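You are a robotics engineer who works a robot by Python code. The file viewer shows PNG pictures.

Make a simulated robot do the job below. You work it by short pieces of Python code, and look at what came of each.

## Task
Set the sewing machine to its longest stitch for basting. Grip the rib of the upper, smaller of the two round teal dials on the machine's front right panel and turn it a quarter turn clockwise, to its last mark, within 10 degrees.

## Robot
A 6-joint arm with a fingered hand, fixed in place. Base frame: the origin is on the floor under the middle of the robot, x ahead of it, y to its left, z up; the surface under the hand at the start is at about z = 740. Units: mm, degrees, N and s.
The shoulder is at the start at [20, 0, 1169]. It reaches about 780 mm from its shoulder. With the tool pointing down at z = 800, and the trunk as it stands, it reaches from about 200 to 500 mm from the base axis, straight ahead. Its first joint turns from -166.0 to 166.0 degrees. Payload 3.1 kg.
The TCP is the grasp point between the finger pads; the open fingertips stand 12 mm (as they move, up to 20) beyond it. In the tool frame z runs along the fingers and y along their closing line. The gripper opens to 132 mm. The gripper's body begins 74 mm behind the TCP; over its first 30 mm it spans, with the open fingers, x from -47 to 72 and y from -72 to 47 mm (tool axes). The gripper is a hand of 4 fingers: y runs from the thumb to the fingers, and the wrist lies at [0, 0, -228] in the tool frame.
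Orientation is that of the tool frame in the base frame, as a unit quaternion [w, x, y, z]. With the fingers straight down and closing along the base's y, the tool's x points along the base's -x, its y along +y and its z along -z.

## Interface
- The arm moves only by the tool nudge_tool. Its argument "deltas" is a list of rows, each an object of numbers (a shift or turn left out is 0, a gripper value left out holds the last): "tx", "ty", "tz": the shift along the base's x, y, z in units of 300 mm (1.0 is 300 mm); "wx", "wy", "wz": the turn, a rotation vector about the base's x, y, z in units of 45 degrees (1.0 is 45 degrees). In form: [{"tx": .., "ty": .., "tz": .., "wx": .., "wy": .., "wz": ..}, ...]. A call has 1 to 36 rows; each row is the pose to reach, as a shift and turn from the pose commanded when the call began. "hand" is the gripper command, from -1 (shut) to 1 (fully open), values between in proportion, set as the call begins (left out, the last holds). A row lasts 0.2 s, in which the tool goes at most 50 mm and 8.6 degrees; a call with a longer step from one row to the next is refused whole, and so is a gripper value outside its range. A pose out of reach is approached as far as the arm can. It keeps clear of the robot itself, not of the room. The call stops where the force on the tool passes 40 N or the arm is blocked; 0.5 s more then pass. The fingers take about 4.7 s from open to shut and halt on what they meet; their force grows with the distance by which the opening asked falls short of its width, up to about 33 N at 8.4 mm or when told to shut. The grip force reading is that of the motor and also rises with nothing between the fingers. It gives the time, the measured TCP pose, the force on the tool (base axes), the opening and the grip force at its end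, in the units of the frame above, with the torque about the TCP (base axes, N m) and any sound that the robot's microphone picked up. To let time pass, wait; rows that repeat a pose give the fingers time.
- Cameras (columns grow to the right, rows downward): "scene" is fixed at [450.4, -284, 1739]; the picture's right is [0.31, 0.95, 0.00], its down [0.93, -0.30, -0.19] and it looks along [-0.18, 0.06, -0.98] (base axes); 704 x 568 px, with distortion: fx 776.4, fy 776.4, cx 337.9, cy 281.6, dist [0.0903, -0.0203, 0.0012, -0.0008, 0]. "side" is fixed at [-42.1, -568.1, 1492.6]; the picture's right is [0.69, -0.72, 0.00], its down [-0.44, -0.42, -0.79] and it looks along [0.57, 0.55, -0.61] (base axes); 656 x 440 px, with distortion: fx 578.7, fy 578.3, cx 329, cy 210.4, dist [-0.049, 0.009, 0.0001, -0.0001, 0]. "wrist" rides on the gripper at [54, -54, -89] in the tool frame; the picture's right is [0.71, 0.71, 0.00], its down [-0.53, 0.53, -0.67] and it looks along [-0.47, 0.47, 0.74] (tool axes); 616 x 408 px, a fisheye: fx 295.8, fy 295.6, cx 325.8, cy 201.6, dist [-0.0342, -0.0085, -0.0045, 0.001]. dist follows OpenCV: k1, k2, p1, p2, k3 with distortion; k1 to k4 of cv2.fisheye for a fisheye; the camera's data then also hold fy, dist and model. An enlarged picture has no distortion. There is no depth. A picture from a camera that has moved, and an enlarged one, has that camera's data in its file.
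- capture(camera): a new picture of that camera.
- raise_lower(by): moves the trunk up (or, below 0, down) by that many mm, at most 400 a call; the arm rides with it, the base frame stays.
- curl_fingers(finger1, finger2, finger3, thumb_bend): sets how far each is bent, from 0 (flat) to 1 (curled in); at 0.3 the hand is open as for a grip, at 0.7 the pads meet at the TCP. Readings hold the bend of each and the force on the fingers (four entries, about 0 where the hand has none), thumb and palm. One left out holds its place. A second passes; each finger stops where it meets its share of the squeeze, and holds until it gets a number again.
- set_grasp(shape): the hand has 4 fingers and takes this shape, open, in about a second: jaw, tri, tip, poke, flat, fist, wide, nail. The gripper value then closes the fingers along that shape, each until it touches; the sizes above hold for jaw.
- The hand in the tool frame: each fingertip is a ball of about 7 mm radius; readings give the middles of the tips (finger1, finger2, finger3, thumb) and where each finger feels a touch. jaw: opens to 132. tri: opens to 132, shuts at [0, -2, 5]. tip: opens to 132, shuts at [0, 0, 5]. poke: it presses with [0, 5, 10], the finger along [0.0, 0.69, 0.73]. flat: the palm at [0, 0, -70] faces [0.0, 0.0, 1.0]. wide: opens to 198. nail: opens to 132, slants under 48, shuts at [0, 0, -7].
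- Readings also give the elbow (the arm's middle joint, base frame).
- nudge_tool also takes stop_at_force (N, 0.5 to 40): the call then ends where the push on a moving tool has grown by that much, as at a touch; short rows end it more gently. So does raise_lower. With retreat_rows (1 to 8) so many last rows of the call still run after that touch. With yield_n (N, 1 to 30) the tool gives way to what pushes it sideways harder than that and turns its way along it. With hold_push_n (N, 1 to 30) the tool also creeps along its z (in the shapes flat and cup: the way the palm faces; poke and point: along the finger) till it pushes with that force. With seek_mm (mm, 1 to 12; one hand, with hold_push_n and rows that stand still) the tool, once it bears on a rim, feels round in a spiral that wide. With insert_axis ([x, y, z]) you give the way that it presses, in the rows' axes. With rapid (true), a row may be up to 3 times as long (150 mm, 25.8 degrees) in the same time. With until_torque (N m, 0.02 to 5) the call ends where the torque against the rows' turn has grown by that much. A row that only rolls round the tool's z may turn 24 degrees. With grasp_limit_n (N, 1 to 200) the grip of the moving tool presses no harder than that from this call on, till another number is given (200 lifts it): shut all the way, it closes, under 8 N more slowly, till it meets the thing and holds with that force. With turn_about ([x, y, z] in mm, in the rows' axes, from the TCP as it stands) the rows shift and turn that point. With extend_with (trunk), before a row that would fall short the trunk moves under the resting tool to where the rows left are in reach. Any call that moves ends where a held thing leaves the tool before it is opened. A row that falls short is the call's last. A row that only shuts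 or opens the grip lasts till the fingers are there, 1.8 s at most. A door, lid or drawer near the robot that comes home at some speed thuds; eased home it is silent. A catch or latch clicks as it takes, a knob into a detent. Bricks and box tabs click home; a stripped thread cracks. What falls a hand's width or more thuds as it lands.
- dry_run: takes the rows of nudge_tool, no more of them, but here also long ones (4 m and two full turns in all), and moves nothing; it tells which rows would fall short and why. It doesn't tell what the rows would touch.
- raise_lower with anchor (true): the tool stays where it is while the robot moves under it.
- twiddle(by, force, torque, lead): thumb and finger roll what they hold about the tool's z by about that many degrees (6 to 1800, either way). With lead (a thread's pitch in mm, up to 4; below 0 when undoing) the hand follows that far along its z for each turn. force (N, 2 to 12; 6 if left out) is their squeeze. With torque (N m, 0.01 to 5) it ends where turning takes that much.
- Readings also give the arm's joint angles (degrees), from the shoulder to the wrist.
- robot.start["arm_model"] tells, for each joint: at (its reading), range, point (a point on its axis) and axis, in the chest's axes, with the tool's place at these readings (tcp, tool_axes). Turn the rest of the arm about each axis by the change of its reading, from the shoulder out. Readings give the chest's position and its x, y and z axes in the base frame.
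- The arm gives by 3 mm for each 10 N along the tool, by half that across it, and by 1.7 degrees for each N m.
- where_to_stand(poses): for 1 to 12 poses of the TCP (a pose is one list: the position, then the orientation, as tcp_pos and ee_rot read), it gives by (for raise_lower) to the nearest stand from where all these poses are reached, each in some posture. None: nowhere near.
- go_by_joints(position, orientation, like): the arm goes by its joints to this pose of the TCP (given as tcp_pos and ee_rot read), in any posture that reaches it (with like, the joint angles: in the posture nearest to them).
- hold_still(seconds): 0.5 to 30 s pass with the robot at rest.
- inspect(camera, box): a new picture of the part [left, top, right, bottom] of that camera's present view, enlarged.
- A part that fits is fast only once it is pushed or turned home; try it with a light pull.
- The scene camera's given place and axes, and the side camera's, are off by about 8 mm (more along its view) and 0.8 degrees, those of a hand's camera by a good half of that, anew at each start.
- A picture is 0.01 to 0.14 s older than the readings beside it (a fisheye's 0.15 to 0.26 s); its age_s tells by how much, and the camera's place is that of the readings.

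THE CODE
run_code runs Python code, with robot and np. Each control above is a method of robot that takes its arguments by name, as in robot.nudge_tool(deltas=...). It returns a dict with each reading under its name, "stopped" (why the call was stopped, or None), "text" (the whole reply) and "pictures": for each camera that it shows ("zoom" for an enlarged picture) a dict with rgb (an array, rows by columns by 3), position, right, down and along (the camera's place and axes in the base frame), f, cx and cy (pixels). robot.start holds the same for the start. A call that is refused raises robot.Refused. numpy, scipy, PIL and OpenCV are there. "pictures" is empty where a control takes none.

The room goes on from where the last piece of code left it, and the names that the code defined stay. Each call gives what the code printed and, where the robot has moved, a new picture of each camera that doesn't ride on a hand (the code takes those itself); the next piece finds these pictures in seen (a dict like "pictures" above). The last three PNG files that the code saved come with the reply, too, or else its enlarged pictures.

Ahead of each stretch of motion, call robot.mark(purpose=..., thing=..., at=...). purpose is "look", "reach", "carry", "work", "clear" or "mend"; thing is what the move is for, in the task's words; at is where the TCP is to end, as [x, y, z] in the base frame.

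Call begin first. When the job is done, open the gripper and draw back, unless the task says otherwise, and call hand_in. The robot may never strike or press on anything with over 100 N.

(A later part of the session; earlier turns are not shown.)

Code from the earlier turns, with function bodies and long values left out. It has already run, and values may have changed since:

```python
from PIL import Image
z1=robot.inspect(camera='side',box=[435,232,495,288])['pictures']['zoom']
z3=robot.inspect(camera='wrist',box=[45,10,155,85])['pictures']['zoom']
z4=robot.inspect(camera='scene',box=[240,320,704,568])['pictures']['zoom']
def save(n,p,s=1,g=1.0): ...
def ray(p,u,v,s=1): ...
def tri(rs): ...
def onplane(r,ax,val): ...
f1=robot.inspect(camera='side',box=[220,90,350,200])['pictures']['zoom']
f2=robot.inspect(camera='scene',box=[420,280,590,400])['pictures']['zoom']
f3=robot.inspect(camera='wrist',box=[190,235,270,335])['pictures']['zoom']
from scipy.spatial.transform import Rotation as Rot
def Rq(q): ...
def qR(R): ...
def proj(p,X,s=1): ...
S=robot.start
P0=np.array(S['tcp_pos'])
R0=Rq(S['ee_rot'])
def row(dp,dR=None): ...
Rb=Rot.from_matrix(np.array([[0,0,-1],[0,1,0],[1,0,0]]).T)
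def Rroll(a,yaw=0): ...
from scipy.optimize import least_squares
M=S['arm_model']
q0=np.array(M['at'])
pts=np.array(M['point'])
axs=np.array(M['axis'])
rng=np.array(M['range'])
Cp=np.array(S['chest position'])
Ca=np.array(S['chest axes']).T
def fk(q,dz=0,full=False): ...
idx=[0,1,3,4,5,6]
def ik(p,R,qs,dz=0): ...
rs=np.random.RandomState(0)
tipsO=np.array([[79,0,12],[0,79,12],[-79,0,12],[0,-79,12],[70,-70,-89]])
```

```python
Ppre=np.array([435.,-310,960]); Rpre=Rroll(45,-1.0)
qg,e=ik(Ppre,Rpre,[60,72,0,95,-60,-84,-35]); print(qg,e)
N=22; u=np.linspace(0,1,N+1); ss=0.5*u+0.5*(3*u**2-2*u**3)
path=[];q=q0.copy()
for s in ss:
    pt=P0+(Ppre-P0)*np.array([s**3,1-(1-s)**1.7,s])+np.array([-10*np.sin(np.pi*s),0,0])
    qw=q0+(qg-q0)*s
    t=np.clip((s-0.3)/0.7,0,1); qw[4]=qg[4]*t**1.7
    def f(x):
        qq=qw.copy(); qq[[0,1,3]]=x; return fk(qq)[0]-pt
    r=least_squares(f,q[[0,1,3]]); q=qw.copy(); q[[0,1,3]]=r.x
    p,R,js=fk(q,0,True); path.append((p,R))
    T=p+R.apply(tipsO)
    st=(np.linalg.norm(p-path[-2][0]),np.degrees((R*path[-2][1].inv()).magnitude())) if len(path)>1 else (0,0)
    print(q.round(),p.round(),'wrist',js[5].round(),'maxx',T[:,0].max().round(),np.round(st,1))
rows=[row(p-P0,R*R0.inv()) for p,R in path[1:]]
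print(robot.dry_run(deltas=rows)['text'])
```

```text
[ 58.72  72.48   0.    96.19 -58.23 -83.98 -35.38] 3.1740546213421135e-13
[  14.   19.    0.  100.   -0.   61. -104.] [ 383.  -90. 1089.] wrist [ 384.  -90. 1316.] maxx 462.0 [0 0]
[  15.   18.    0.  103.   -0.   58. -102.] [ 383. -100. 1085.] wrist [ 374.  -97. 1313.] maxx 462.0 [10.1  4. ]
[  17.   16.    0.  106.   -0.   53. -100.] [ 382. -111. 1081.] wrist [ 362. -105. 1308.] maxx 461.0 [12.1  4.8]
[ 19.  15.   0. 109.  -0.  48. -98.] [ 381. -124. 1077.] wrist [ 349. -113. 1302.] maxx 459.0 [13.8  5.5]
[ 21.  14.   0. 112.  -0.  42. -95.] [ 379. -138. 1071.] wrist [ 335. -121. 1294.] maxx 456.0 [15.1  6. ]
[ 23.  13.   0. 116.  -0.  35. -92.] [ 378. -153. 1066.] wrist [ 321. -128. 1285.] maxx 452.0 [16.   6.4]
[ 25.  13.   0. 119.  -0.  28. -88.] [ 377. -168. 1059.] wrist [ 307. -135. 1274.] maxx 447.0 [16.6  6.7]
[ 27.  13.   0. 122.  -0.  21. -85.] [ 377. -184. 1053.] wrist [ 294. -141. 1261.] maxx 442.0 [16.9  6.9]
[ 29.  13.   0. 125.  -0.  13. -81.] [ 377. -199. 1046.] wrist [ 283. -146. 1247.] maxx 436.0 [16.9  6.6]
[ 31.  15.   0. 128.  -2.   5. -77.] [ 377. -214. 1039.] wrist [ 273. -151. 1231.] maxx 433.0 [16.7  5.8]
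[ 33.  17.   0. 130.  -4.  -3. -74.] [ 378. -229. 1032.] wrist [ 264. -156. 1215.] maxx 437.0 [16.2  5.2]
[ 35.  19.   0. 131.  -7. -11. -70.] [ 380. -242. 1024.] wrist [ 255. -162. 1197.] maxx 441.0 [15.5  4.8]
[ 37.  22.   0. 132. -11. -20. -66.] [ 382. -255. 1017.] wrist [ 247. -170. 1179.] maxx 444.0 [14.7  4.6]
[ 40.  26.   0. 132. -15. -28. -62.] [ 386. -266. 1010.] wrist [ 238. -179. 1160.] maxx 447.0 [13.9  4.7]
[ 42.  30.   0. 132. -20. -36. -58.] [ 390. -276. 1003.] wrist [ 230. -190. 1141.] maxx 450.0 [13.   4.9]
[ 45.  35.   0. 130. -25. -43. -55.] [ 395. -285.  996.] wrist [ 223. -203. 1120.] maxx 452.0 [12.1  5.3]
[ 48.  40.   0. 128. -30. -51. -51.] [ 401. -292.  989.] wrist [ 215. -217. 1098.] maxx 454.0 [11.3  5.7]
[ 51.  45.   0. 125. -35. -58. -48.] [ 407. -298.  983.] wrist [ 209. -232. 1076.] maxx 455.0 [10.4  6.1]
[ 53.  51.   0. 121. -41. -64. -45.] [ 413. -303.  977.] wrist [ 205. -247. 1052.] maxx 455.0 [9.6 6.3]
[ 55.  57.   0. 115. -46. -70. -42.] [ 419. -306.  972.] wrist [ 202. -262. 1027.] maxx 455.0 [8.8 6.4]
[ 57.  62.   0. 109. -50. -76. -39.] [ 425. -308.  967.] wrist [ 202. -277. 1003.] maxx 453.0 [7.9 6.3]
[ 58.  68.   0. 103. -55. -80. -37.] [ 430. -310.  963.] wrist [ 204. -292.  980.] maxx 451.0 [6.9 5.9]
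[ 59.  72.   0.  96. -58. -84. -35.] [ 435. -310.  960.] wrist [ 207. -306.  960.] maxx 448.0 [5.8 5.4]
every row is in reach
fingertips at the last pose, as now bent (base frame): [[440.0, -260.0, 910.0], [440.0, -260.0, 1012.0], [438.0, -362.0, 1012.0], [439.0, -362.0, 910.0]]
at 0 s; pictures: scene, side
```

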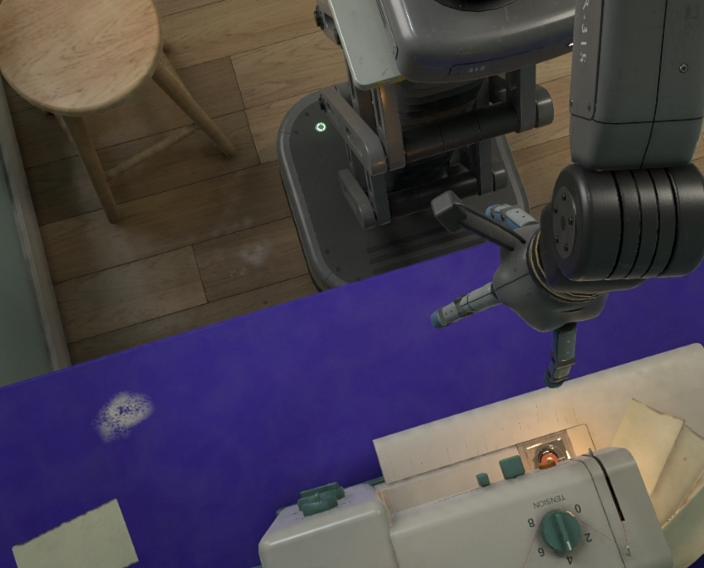

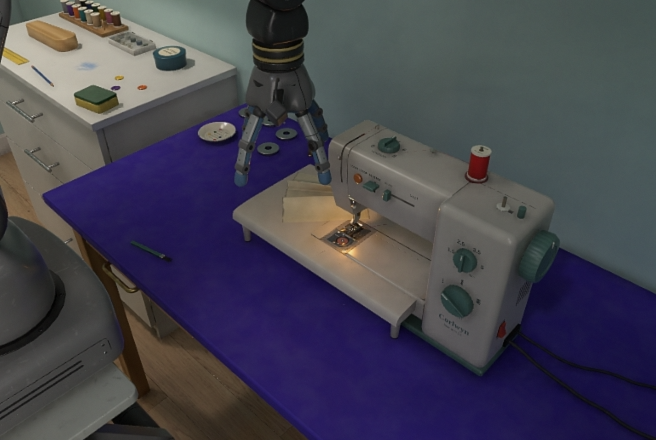

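```python
ext=rows+[row(np.array([487,-310,960])-P0,Rroll(45+k,-1)*R0.inv()) for k in (0,20,40,60,80,100)]
t=robot.dry_run(deltas=ext)['text']; print(t)
if t.startswith('every row'):
    robot.mark(purpose='reach',thing='rib of the upper, smaller teal dial',at=[485,-310,960])
    r=robot.nudge_tool(deltas=rows,hand=-0.65); print(r['text'])
    w=robot.capture(camera='wrist')['pictures']['wrist']; save('w',w,2,0.8)
```

```text
every row is in reach
fingertips at the last pose, as now bent (base frame): [[492.0, -269.0, 1020.0], [490.0, -370.0, 1002.0], [491.0, -352.0, 902.0], [492.0, -251.0, 919.0]]
t: 5.0
tcp_pos: [435.6, -308.8, 960.1]
ee_rot: [0.655, 0.278, 0.651, 0.264]
contact_force: [-1.4, -0.3, 0.4]
moment: [-0.01, 0.02, 0.02]
width: 22.4
grasp_force: 0.1
shape: jaw
bend: [0.63, 0.63, 0.63, 0.63]
finger forces: [0.1, 0.0, 0.0, 0.0, 0.0, 0.1]
fingertips: [[18.5, -0.1, 4.6], [0.0, 18.3, 4.5], [-18.3, 0.2, 4.5], [0.3, -18.6, 5.0]]
joint angles: [58.5, 72.3, 0.0, 96.2, -57.9, -83.8, -35.4]
elbow: [163.2, -231.4, 1220.6]
joints allow a turn about the tool's z of: [200.0, -130.0]
trunk travel left (down, up): [-293.0, 92.0]
chest position: [2.1, 0.1, 1168.5]
chest axes: [[1.0, 0.0, -0.0008], [0.0, 1.0, 0.0003], [0.0008, -0.0003, 1.0]]
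w (408, 616, 3) {'position': array([ 347. , -309.6,  883.6]), 'right': array([ 0.02,  1.  , -0.  ]), 'down': array([-0.67,  0.01,  0.75]), 'along': array([ 0.75, -0.01,  0.67]), 'f': 295.8, 'cx': 325.8, 'cy': 201.6, 'fy': 295.6, 'dist': array([-0.03, -0.01, -0.  ,  0.  ]), 'model': 'fisheye', 'age_s': 0.195}
at 5 s; pictures: scene, side, w.png
```

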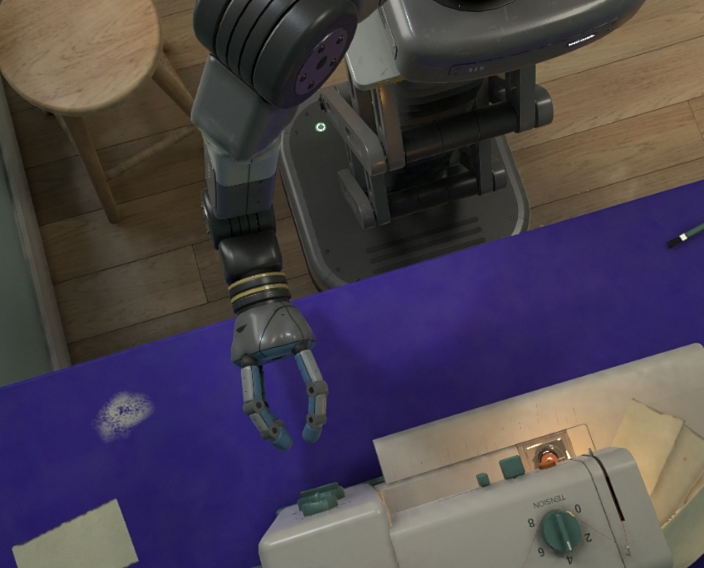

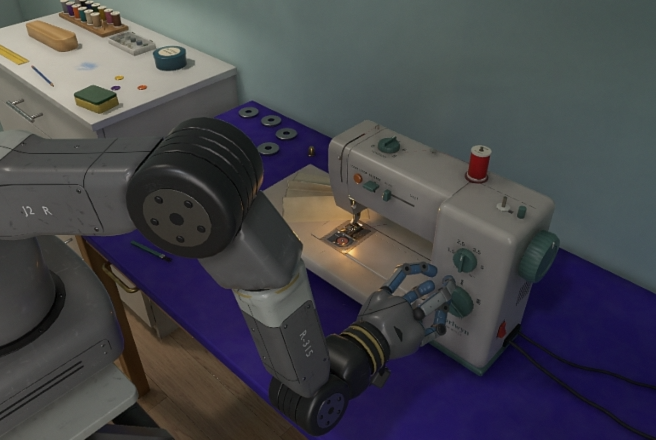

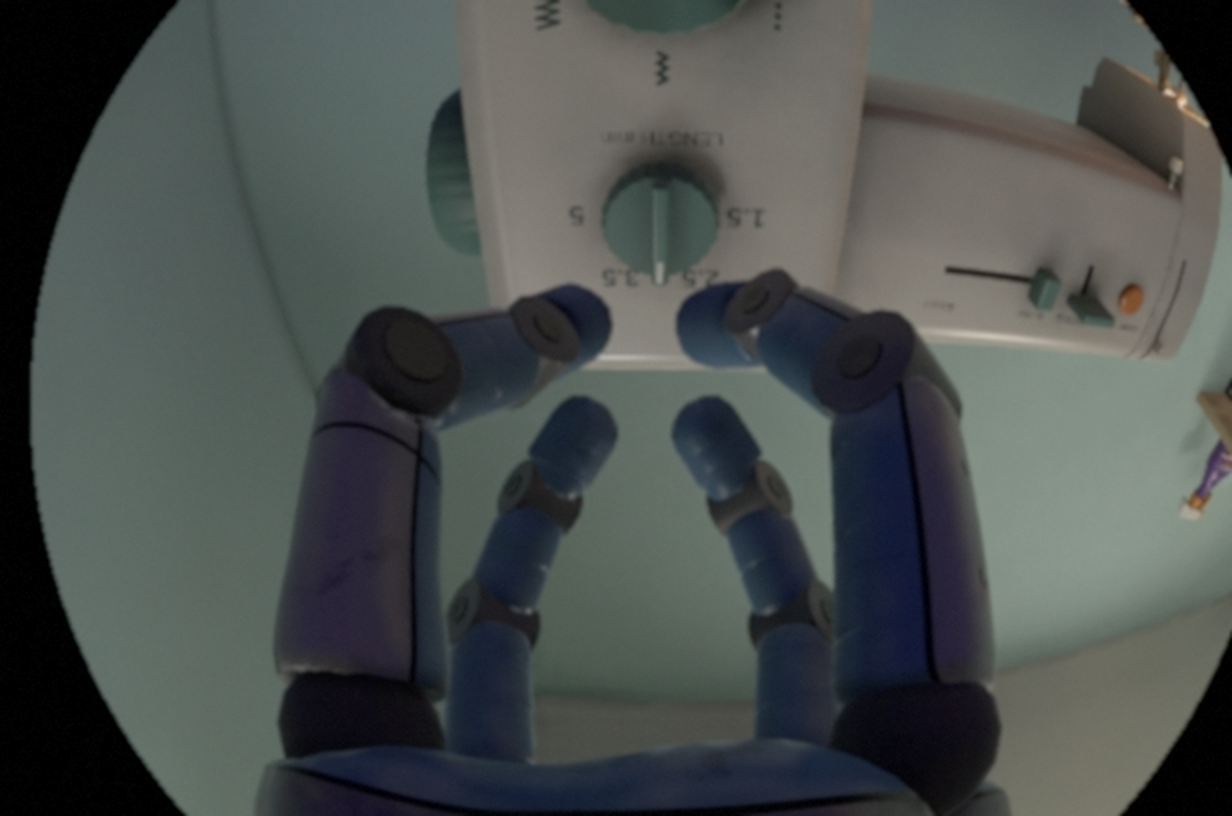

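```python
r1=r
g1=robot.inspect(camera='wrist',box=[245,55,405,255])['pictures']['zoom']
g2=robot.inspect(camera='scene',box=[250,410,370,525])['pictures']['zoom']
g3=robot.inspect(camera='side',box=[400,235,500,310])['pictures']['zoom']
save('g1',g1,2,0.7);save('g2',g2,2,0.7);save('g3',g3,2,0.7)
```

```text
g1 (616, 616, 3) {'position': array([ 347. , -309.6,  883.6]), 'right': array([ 0.02,  1.  , -0.  ]), 'down': array([-0.67,  0.01,  0.75]), 'along': array([ 0.75, -0.01,  0.67]), 'f': 817.1, 'cx': 310.5, 'cy': 461.9, 'age_s': 0.195}
g2 (570, 704, 3) {'position': array([ 450.4, -284. , 1739. ]), 'right': array([0.31, 0.95, 0.  ]), 'down': array([ 0.93, -0.3 , -0.19]), 'along': array([-0.18,  0.06, -0.98]), 'f': 3907.4, 'cx': 491.5, 'cy': -643.6, 'age_s': 0.064}
g3 (444, 656, 3) {'position': array([ -42.1, -568.1, 1492.6]), 'right': array([ 0.69, -0.72,  0.  ]), 'down': array([-0.44, -0.42, -0.79]), 'along': array([ 0.57,  0.55, -0.61]), 'f': 3395.0, 'cx': -384.9, 'cy': -144.5, 'age_s': 0.089}
at 5 s; pictures: g1.png, g2.png, g3.png
```

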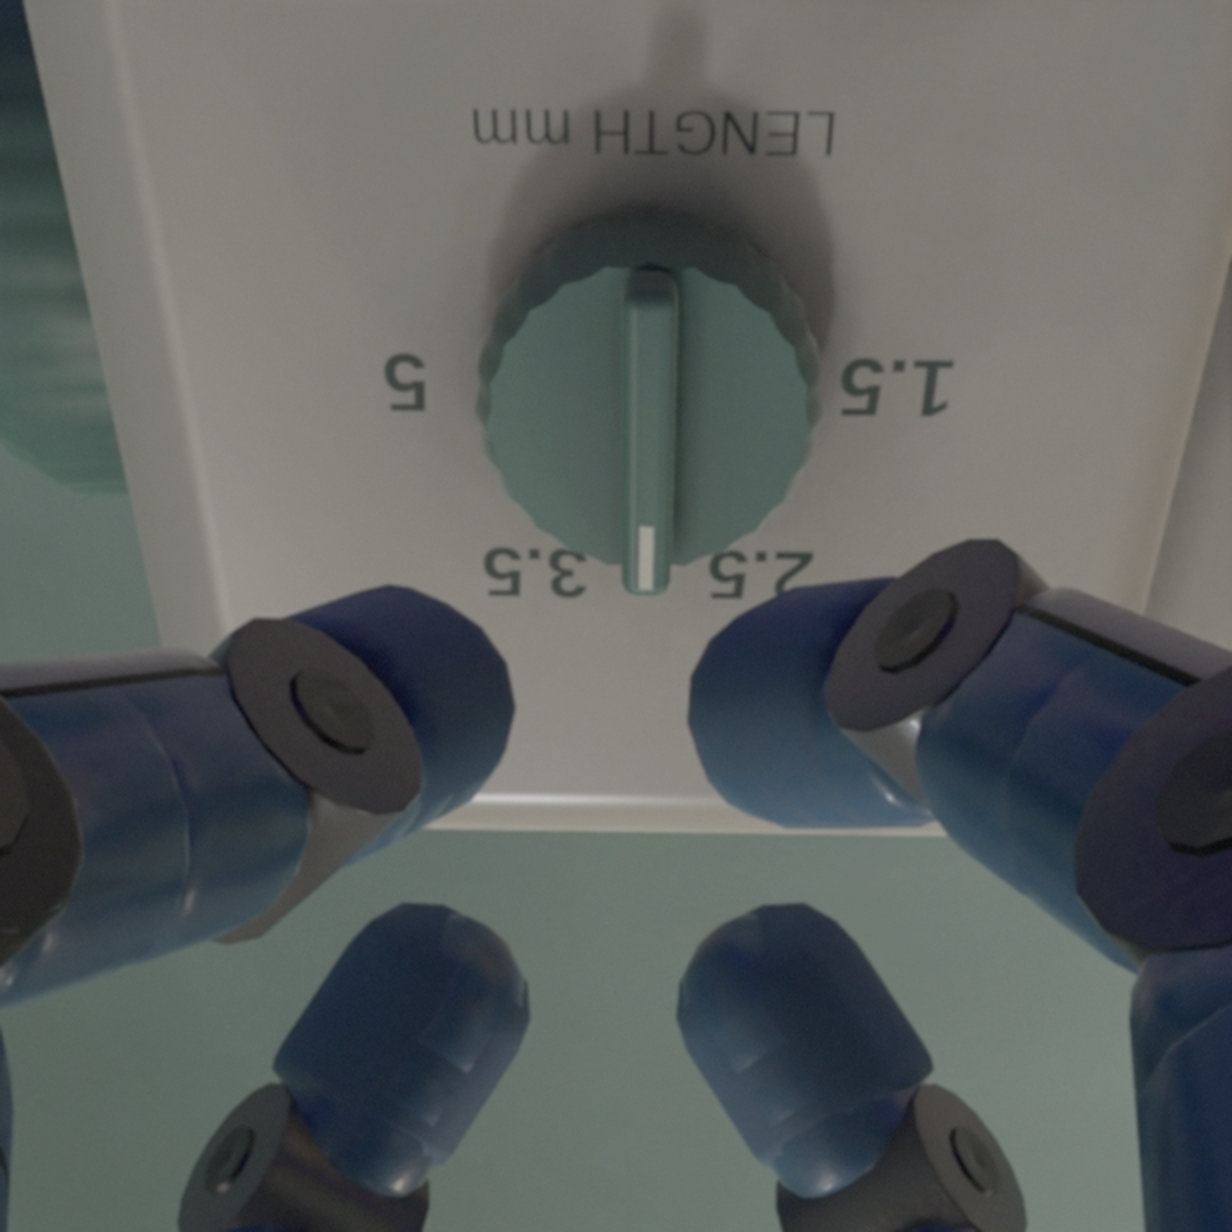

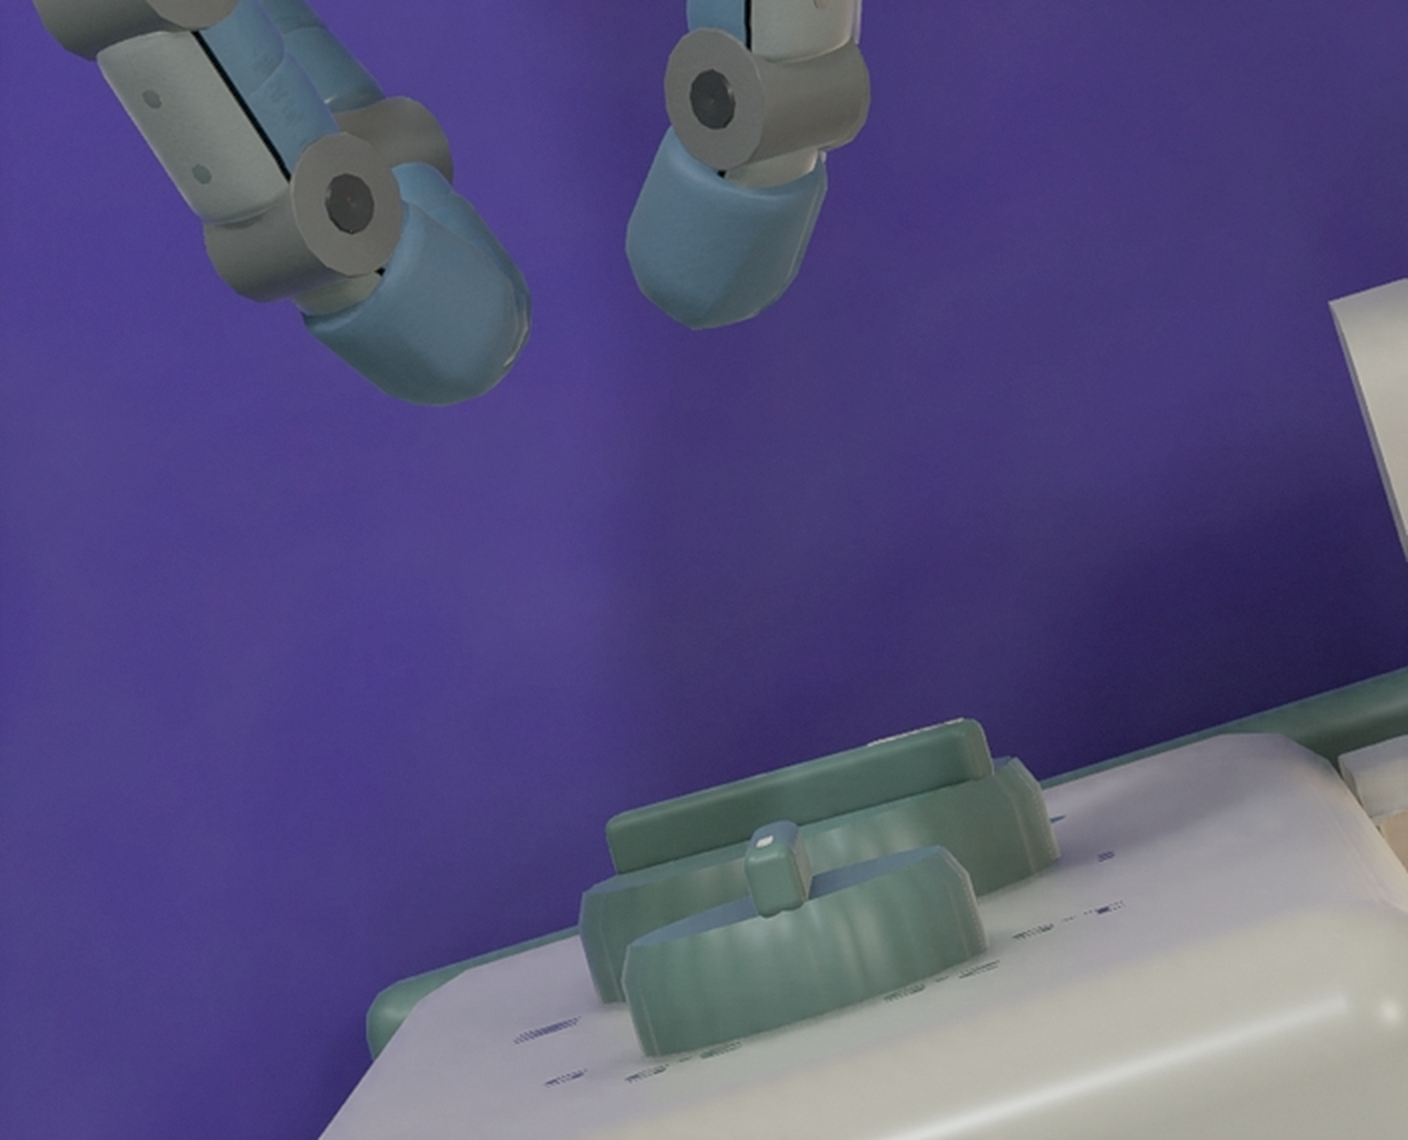

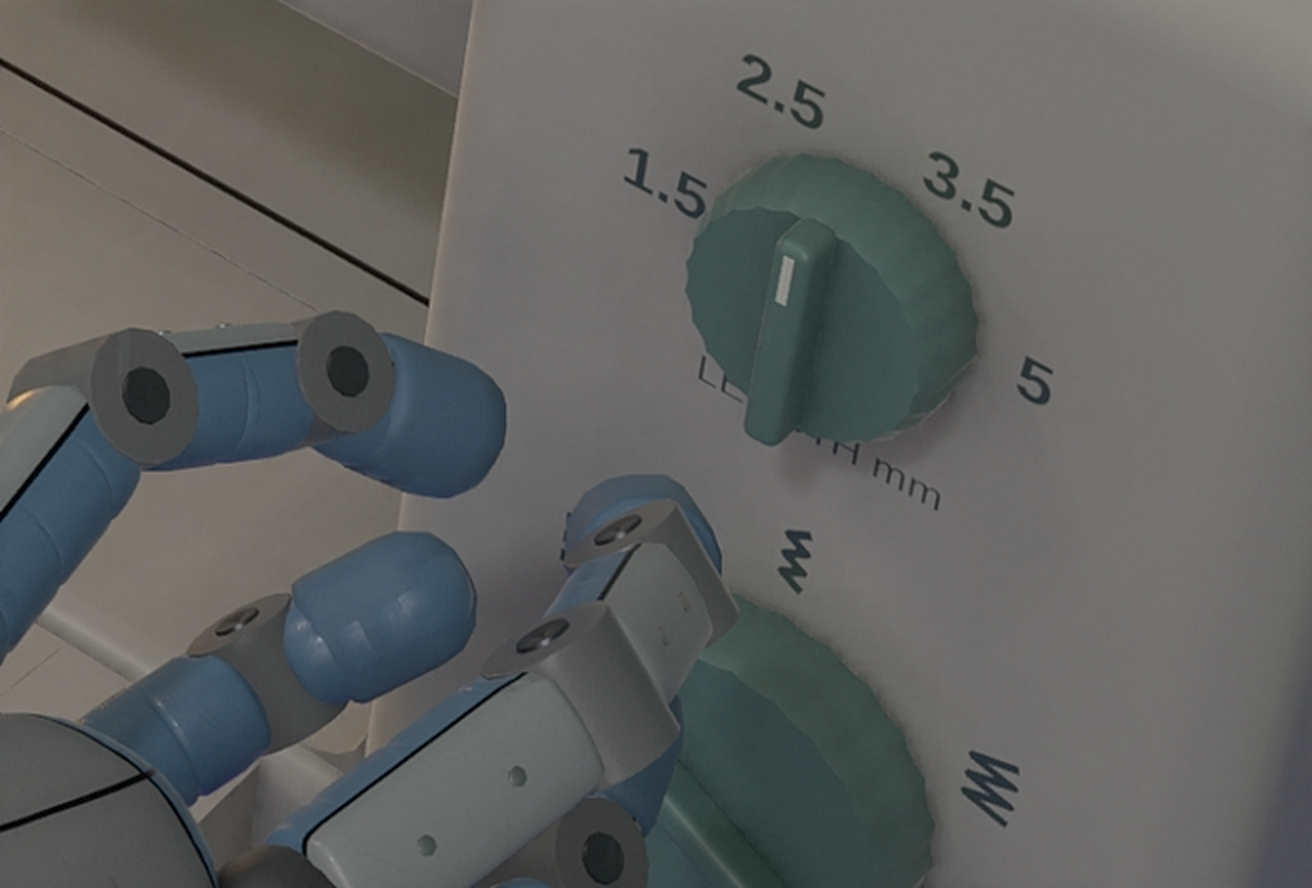

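```python
P1=np.array(r1['tcp_pos']); R1=Rq(r1['ee_rot']); T1=P1+R1.apply(r1['fingertips']); T0=P0+R0.apply(S['fingertips'])
for X in T1: print(X,proj(g1,X,2),proj(g2,X,2),proj(g3,X,2))
def corr(p,c,Rt=None):
    dp,dw=c[:3],c[3:]
    if Rt is not None: dp,dw=Rt.apply(dp),Rt.apply(dw)
    Rr=Rot.from_rotvec(np.radians(dw)); o={k:v for k,v in p.items()}
    o['position']=p['position']+dp
    for k in ('right','down','along'): o[k]=Rr.apply(p[k])
    return o
names=['mark','5','2.5','3.5','1.5','zz','dash']
X0=np.array([[492,-308,972],[507,-333,961],[506,-296,982],[506,-320,982],[506,-284,961],[507,-308,917],[507,-278,900]],float)
obs=[('z1',{'mark':(593.5,424),'5':(929,558),'2.5':(585,190),'3.5':(836,322),'1.5':(430,312),'zz':(607,797),'dash':(304,768)}),
('z3',{'mark':(479,939),'5':(372,899),'2.5':(506,1056),'3.5':(338,953),'1.5':(675,1090),'zz':(704,993),'dash':(877,1077)}),
('g1',{'mark':(646,558),'5':(405,382),'2.5':(760,556),'3.5':(535,554),'1.5':(899,365)}),
('g2',{'mark':(765,842),'5':(565,1078),'dash':(1106,856)})]
known=[('g1',T1[0],(790,705)),('g1',T1[3],(412,700)),('g1',T1[1],(770,998)),('g1',T1[2],(438,998)),('g2',T1[2],(440,332)),('g2',T1[1],(705,255)),('g3',T1[1],(441,428)),('g3',T1[0],(412,598)),('g3',T1[2],(635,540)),('f1',T0[0],(302,733)),('f1',T0[3],(975,720)),('f2',T0[3],(168,400)),('f2',T0[2],(1110,890))]
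def cams(x):
    sc,si,wr=x[:6],x[6:12],x[12:18]
    return dict(z1=corr(z1,si),g3=corr(g3,si),f1=corr(f1,si),g2=corr(g2,sc),f2=corr(f2,sc),z4=corr(z4,sc),z3=corr(z3,wr,R0),g1=corr(g1,wr,R1))
def res(x):
    C=cams(x); X=dict(zip(names,x[18:].reshape(-1,3))); out=[]
    for c,o in obs:
        for n,uv in o.items(): a,d=ray(C[c],*uv,2); out+=list(np.cross(X[n]-a,d)/(0.7 if c=='z3' else 0.3))
    for c,Y,uv in known: a,d=ray(C[c],*uv,2); out+=list(np.cross(Y-a,d)/(0.6 if c[0]=='g' else 1.5))
    return np.r_[out,x[:18]/np.array(([6]*3+[.6]*3)*2+[3]*3+[.35]*3)]
sol=least_squares(res,np.r_[np.zeros(18),X0.ravel()]); cal=sol.x; print(sol.cost,cal[:18].reshape(3,6))
X=dict(zip(names,cal[18:].reshape(-1,3))); print(X)
C=cams(cal)
p,q=[onplane(ray(C['z4'],*x,2),2,820) for x in ((408,720),(1385,421))]; print('yaw',np.degrees(np.arctan2(-(q-p)[0],(q-p)[1])))
zc=X['5'][2]
for n,pt in dict(fl=(632,944),fr=(942,846)).items(): print(n,onplane(ray(C['g2'],*pt,2),2,zc))
print(R1.as_matrix())
```

```text
[ 440.43 -295.87  946.95] [848.49 706.84] [839.22 199.23] [447.59 625.79]
[ 440.39 -295.97  973.05] [816.   982.69] [833.15 197.14] [474.36 457.62]
[ 439.87 -321.71  973.15] [490.1  983.27] [576.46 276.01] [669.19 575.19]
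[ 440.3  -321.82  946.71] [468.89 699.97] [590.26 280.05] [641.03 745.45]
11.160099248528546 [[ -2.42   3.81 -11.62   0.72  -0.06   0.74]
 [  4.4   -3.42  -3.81   0.29   0.27  -0.26]
 [  1.47   3.82   2.71   0.01   0.14   0.19]]
{'mark': array([ 494.02, -306.34,  965.34]), '5': array([ 509.88, -331.07,  954.57]), '2.5': array([ 509.79, -293.97,  973.97]), '3.5': array([ 509.92, -318.61,  973.95]), '1.5': array([ 509.66, -281.3 ,  952.37]), 'zz': array([ 510.31, -306.03,  909.03]), 'dash': array([ 510.37, -275.7 ,  892.06])}
yaw -0.612912093504794
fl [ 499.95 -321.58  954.57]
fr [ 500.11 -290.69  954.57]
[[ 0.01  0.02  1.  ]
 [ 0.71  0.71 -0.02]
 [-0.71  0.71 -0.  ]]
at 5 s; pictures: none, as the robot has not moved
```

```python
G=np.array([486.5,-306.1,954.5])
robot.mark(purpose='reach',thing='rib of the upper, smaller teal dial',at=G.tolist())
d=G-P1; rows=[]
for s in np.linspace(0,1,11)[1:]:
    k=min(1,s/0.6); rows.append(row([d[0]*s,d[1]*k,d[2]*k],Rot.from_euler('z',0.4*k,degrees=True)))
r=robot.nudge_tool(deltas=rows,stop_at_force=4); print(r['text']); r2=r
h1=robot.inspect(camera='wrist',box=[245,100,405,260])['pictures']['zoom']
h2=robot.inspect(camera='scene',box=[260,440,380,540])['pictures']['zoom']
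h3=robot.inspect(camera='side',box=[415,228,505,296])['pictures']['zoom']
save('h1',h1,2,0.7);save('h2',h2,2,0.7);save('h3',h3,2,0.7)
```

```text
t: 8.2
tcp_pos: [486.5, -308.1, 954.4]
ee_rot: [0.656, 0.274, 0.651, 0.267]
contact_force: [0.7, -0.2, 0.3]
moment: [0.0, 0.02, -0.02]
width: 22.4
grasp_force: 0.0
shape: jaw
bend: [0.63, 0.63, 0.63, 0.63]
finger forces: [0.0, 0.1, 0.0, 0.0, 0.0, 0.0]
fingertips: [[18.5, -0.1, 4.6], [0.0, 18.3, 4.5], [-18.3, 0.2, 4.5], [0.3, -18.6, 5.0]]
joint angles: [52.2, 75.8, 0.0, 87.1, -52.7, -79.7, -31.6]
elbow: [189.0, -217.9, 1203.2]
joints allow a turn about the tool's z of: [200.0, -140.0]
trunk travel left (down, up): [-293.0, 92.0]
chest position: [2.3, 0.0, 1168.5]
chest axes: [[1.0, 0.0, -0.001], [0.0, 1.0, 0.0003], [0.001, -0.0003, 1.0]]
h1 (616, 616, 3) {'position': array([ 397.7, -306.7,  878.8]), 'right': array([ 0.01,  1.  , -0.  ]), 'down': array([-0.67,  0.01,  0.74]), 'along': array([ 0.74, -0.01,  0.67]), 'f': 1056.2, 'cx': 311.0, 'cy': 394.5, 'age_s': 0.193}
h2 (570, 704, 3) {'position': array([ 450.4, -284. , 1739. ]), 'right': array([0.31, 0.95, 0.  ]), 'down': array([ 0.93, -0.3 , -0.19]), 'along': array([-0.18,  0.06, -0.98]), 'f': 4505.4, 'cx': 454.9, 'cy': -914.2, 'age_s': 0.095}
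h3 (444, 656, 3) {'position': array([ -42.1, -568.1, 1492.6]), 'right': array([ 0.69, -0.72,  0.  ]), 'down': array([-0.44, -0.42, -0.79]), 'along': array([ 0.57,  0.55, -0.61]), 'f': 3746.3, 'cx': -523.7, 'cy': -114.1, 'age_s': 0.054}
at 8 s; pictures: scene, side, h1.png, h2.png, h3.png
```

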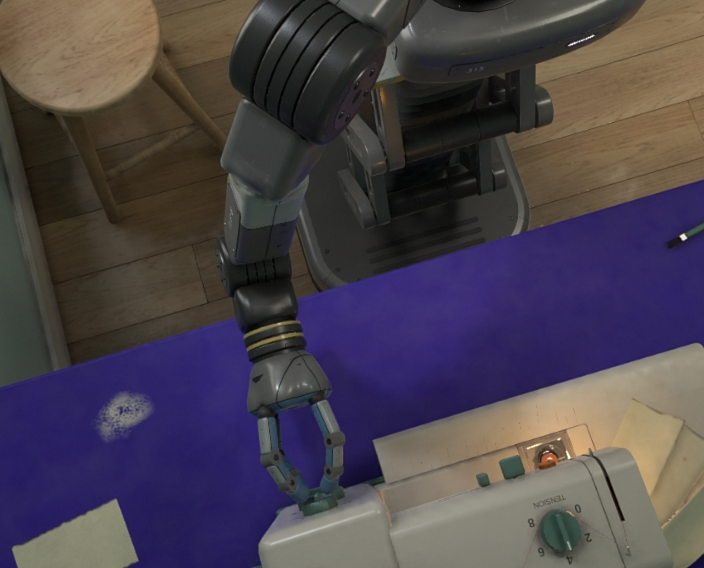

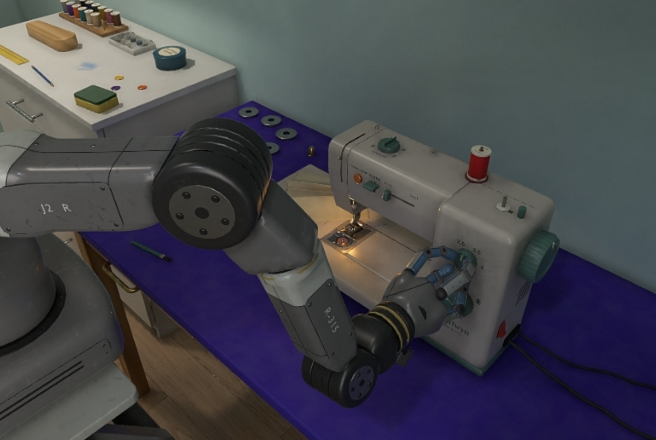

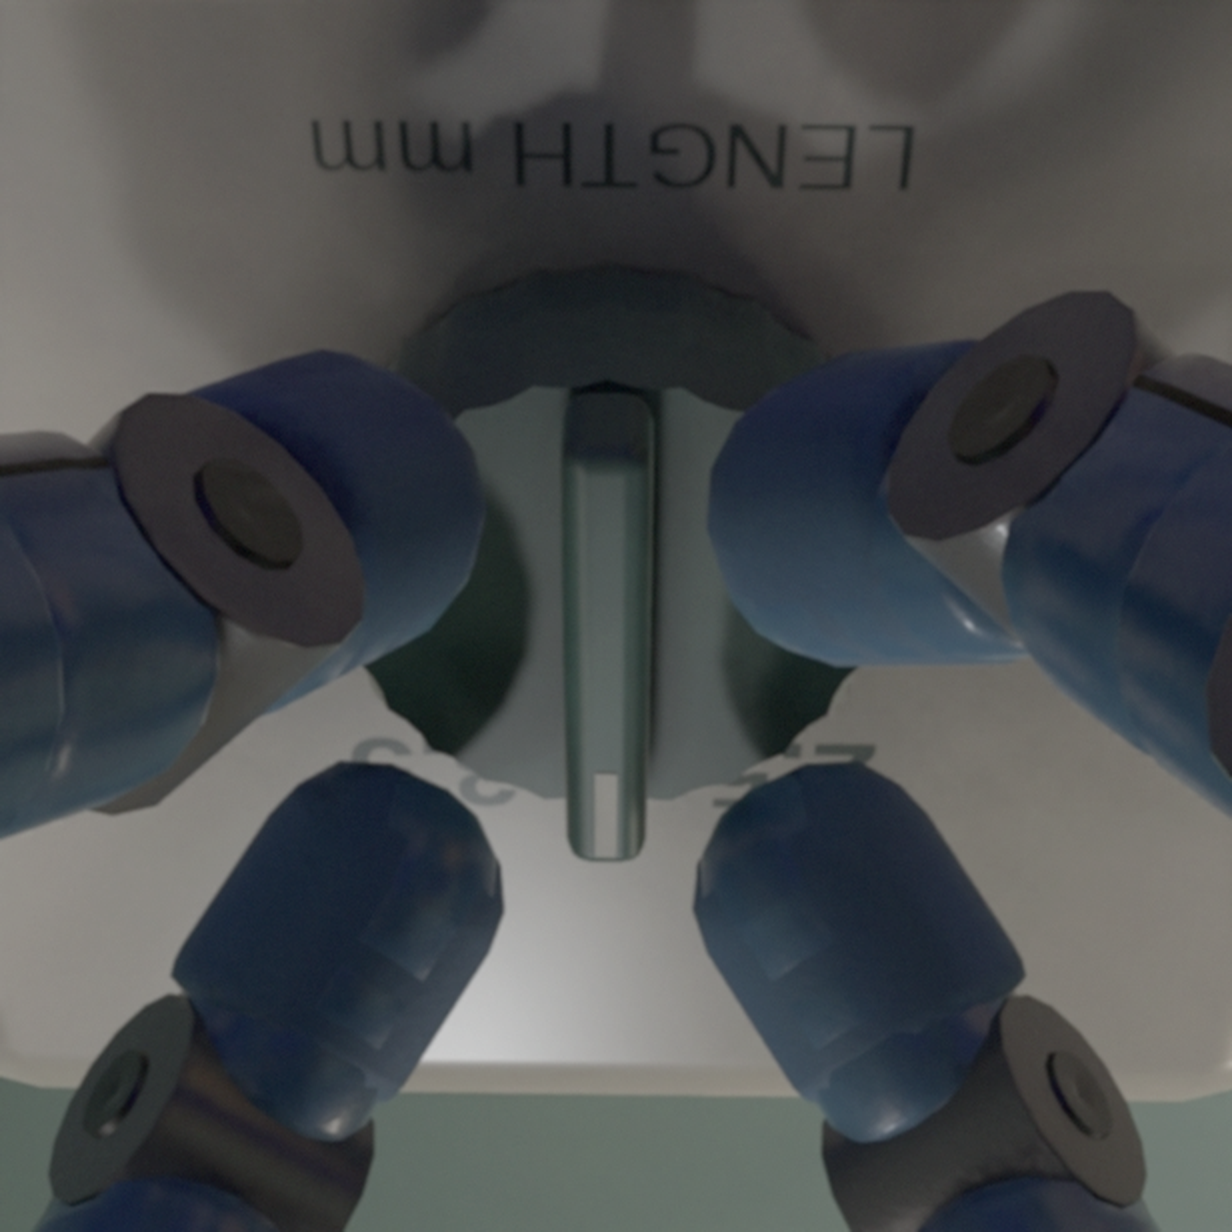

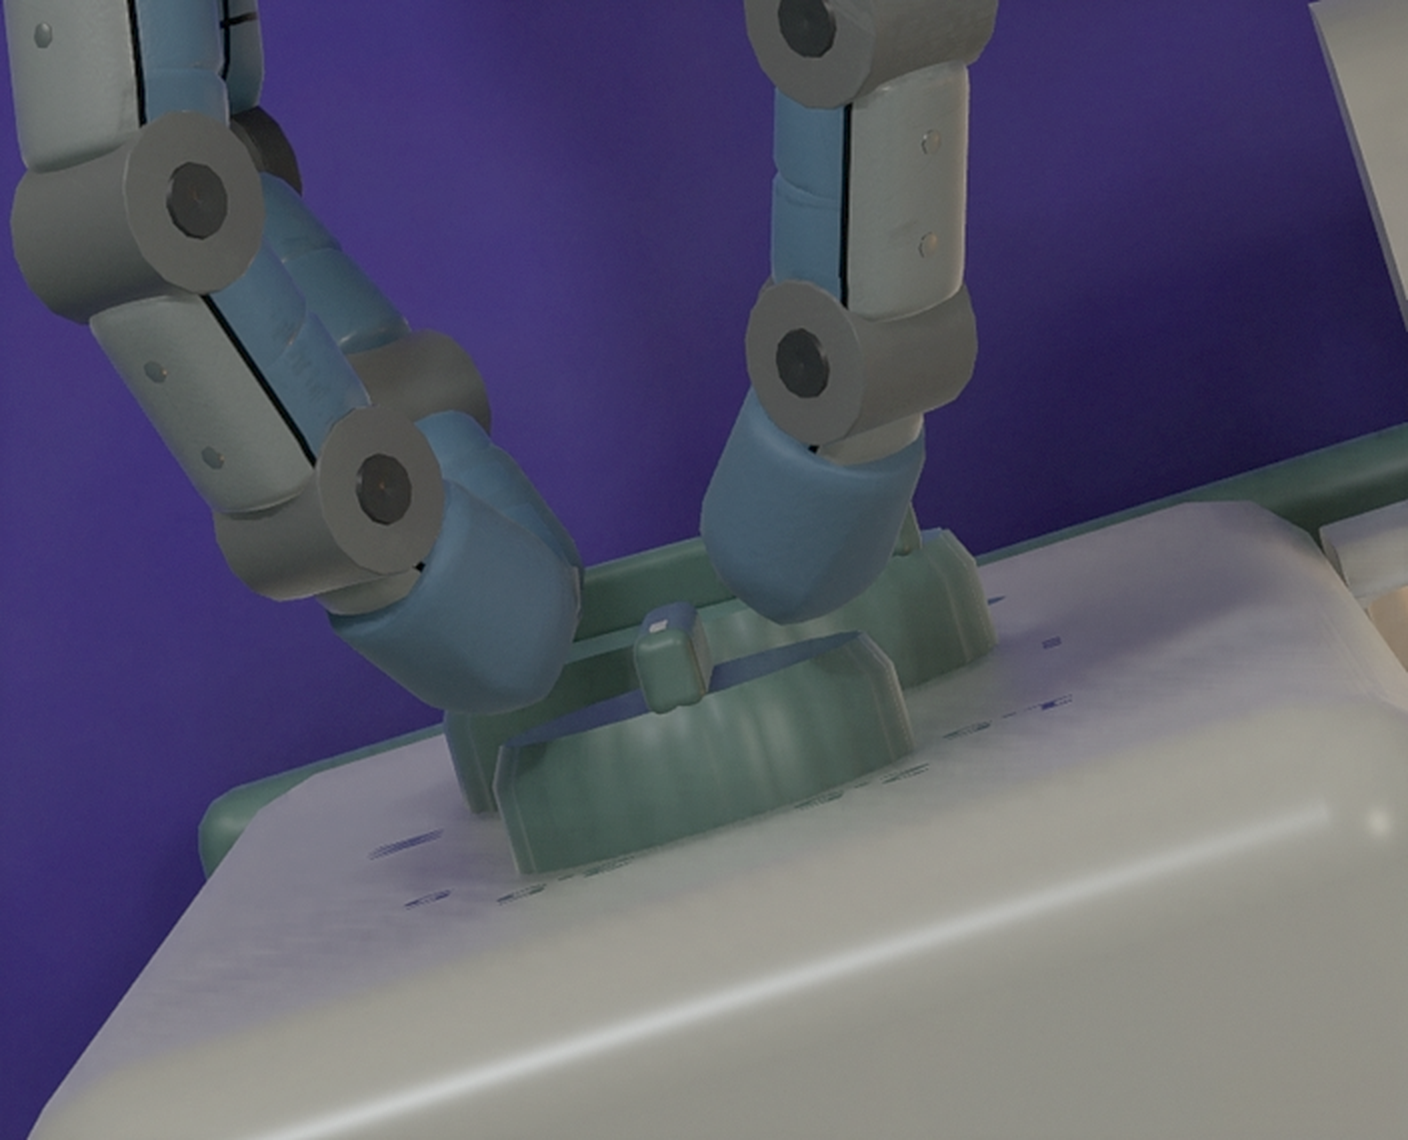

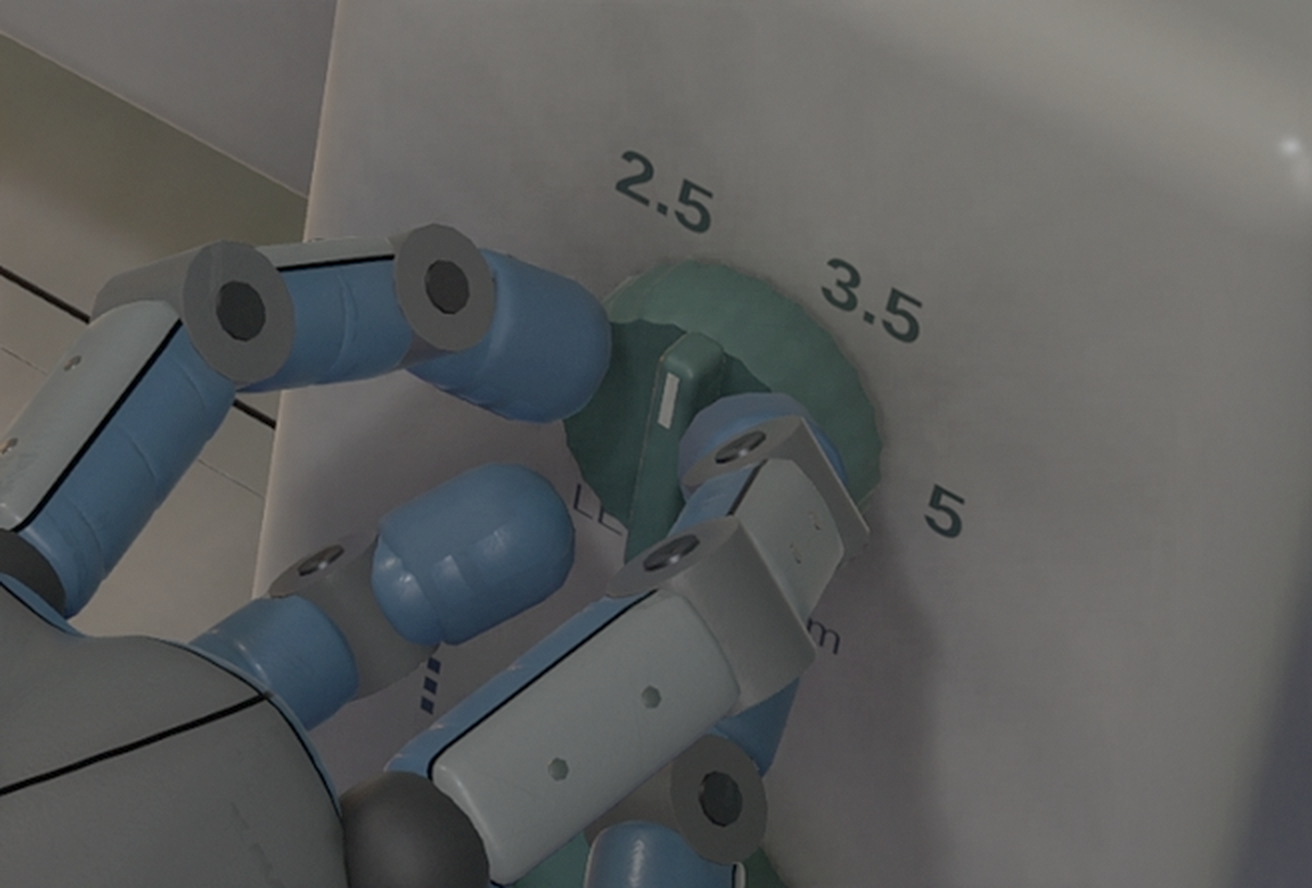

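```python
robot.mark(purpose='reach',thing='rib of the upper, smaller teal dial',at=[489.7,-307.5,954.9])
r=robot.nudge_tool(deltas=[row([1.6,0.6,0.5]),row([3.2,0.6,0.5])],stop_at_force=2.5); print(r['text'])
r=robot.nudge_tool(deltas=[row([0,0,0])],hand=-1,grasp_limit_n=16); print(r['text']); r3=r
def looks():
    global h1,h2,h3
    h1=robot.inspect(camera='wrist',box=[245,100,405,260])['pictures']['zoom']
    h2=robot.inspect(camera='scene',box=[260,440,380,540])['pictures']['zoom']
    h3=robot.inspect(camera='side',box=[415,228,505,296])['pictures']['zoom']
    for n,p in (('h1',h1),('h2',h2),('h3',h3)):
        im=Image.fromarray((255*(p['rgb']/255.)**0.7).astype(np.uint8)); im.resize((int(im.width*1.5),int(im.height*1.5)),Image.LANCZOS).save(n+'.png')
looks()
```

```text
t: 9.0
tcp_pos: [488.0, -308.0, 956.6]
ee_rot: [0.656, 0.271, 0.651, 0.267]
contact_force: [-0.5, -0.3, -0.5]
moment: [0.01, -0.02, -0.02]
width: 22.4
grasp_force: 0.1
shape: jaw
bend: [0.63, 0.63, 0.63, 0.63]
finger forces: [0.1, 0.0, 0.0, 0.0, 0.0, 0.1]
fingertips: [[18.5, -0.1, 4.6], [0.0, 18.3, 4.5], [-18.3, 0.2, 4.5], [0.3, -18.6, 5.0]]
joint angles: [51.9, 75.6, 0.0, 87.0, -52.5, -79.5, -31.5]
elbow: [185.8, -214.3, 1203.0]
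joints allow a turn about the tool's z of: [200.0, -140.0]
trunk travel left (down, up): [-293.0, 92.0]
chest position: [2.3, 0.0, 1168.5]
chest axes: [[1.0, 0.0, -0.001], [0.0, 1.0, 0.0003], [0.001, -0.0003, 1.0]]
t: 10.5
tcp_pos: [487.4, -306.4, 956.6]
ee_rot: [0.656, 0.274, 0.651, 0.265]
contact_force: [-2.5, -0.3, -0.4]
mean force: [-1.42, 0.03, 0.13]
moment: [0.01, 0.01, 0.01]
width: 3.0
grasp_force: 8.5
shape: jaw
bend: [0.69, 0.69, 0.69, 0.69]
finger forces: [7.1, 6.7, 7.4, 0.0, 8.3, 0.0]
fingertips: [[8.0, 1.0, 4.9], [-0.1, 7.3, 5.7], [-9.3, -0.3, 4.7], [0.2, -6.9, 4.3]]
touch: [[5.7, -2.7, 10.1], [-2.2, 6.5, 10.8], [-6.8, 1.8, 11.2], [1.7, -5.8, 8.6]]
joint angles: [51.9, 75.5, 0.0, 87.2, -52.5, -79.5, -31.5]
elbow: [189.0, -215.0, 1206.0]
joints allow a turn about the tool's z of: [200.0, -140.0]
trunk travel left (down, up): [-293.0, 92.0]
chest position: [1.8, 0.0, 1168.5]
chest axes: [[1.0, 0.0, -0.0006], [0.0, 1.0, 0.0004], [0.0006, -0.0004, 1.0]]
at 10 s; pictures: scene, side, h1.png, h2.png, h3.png
```

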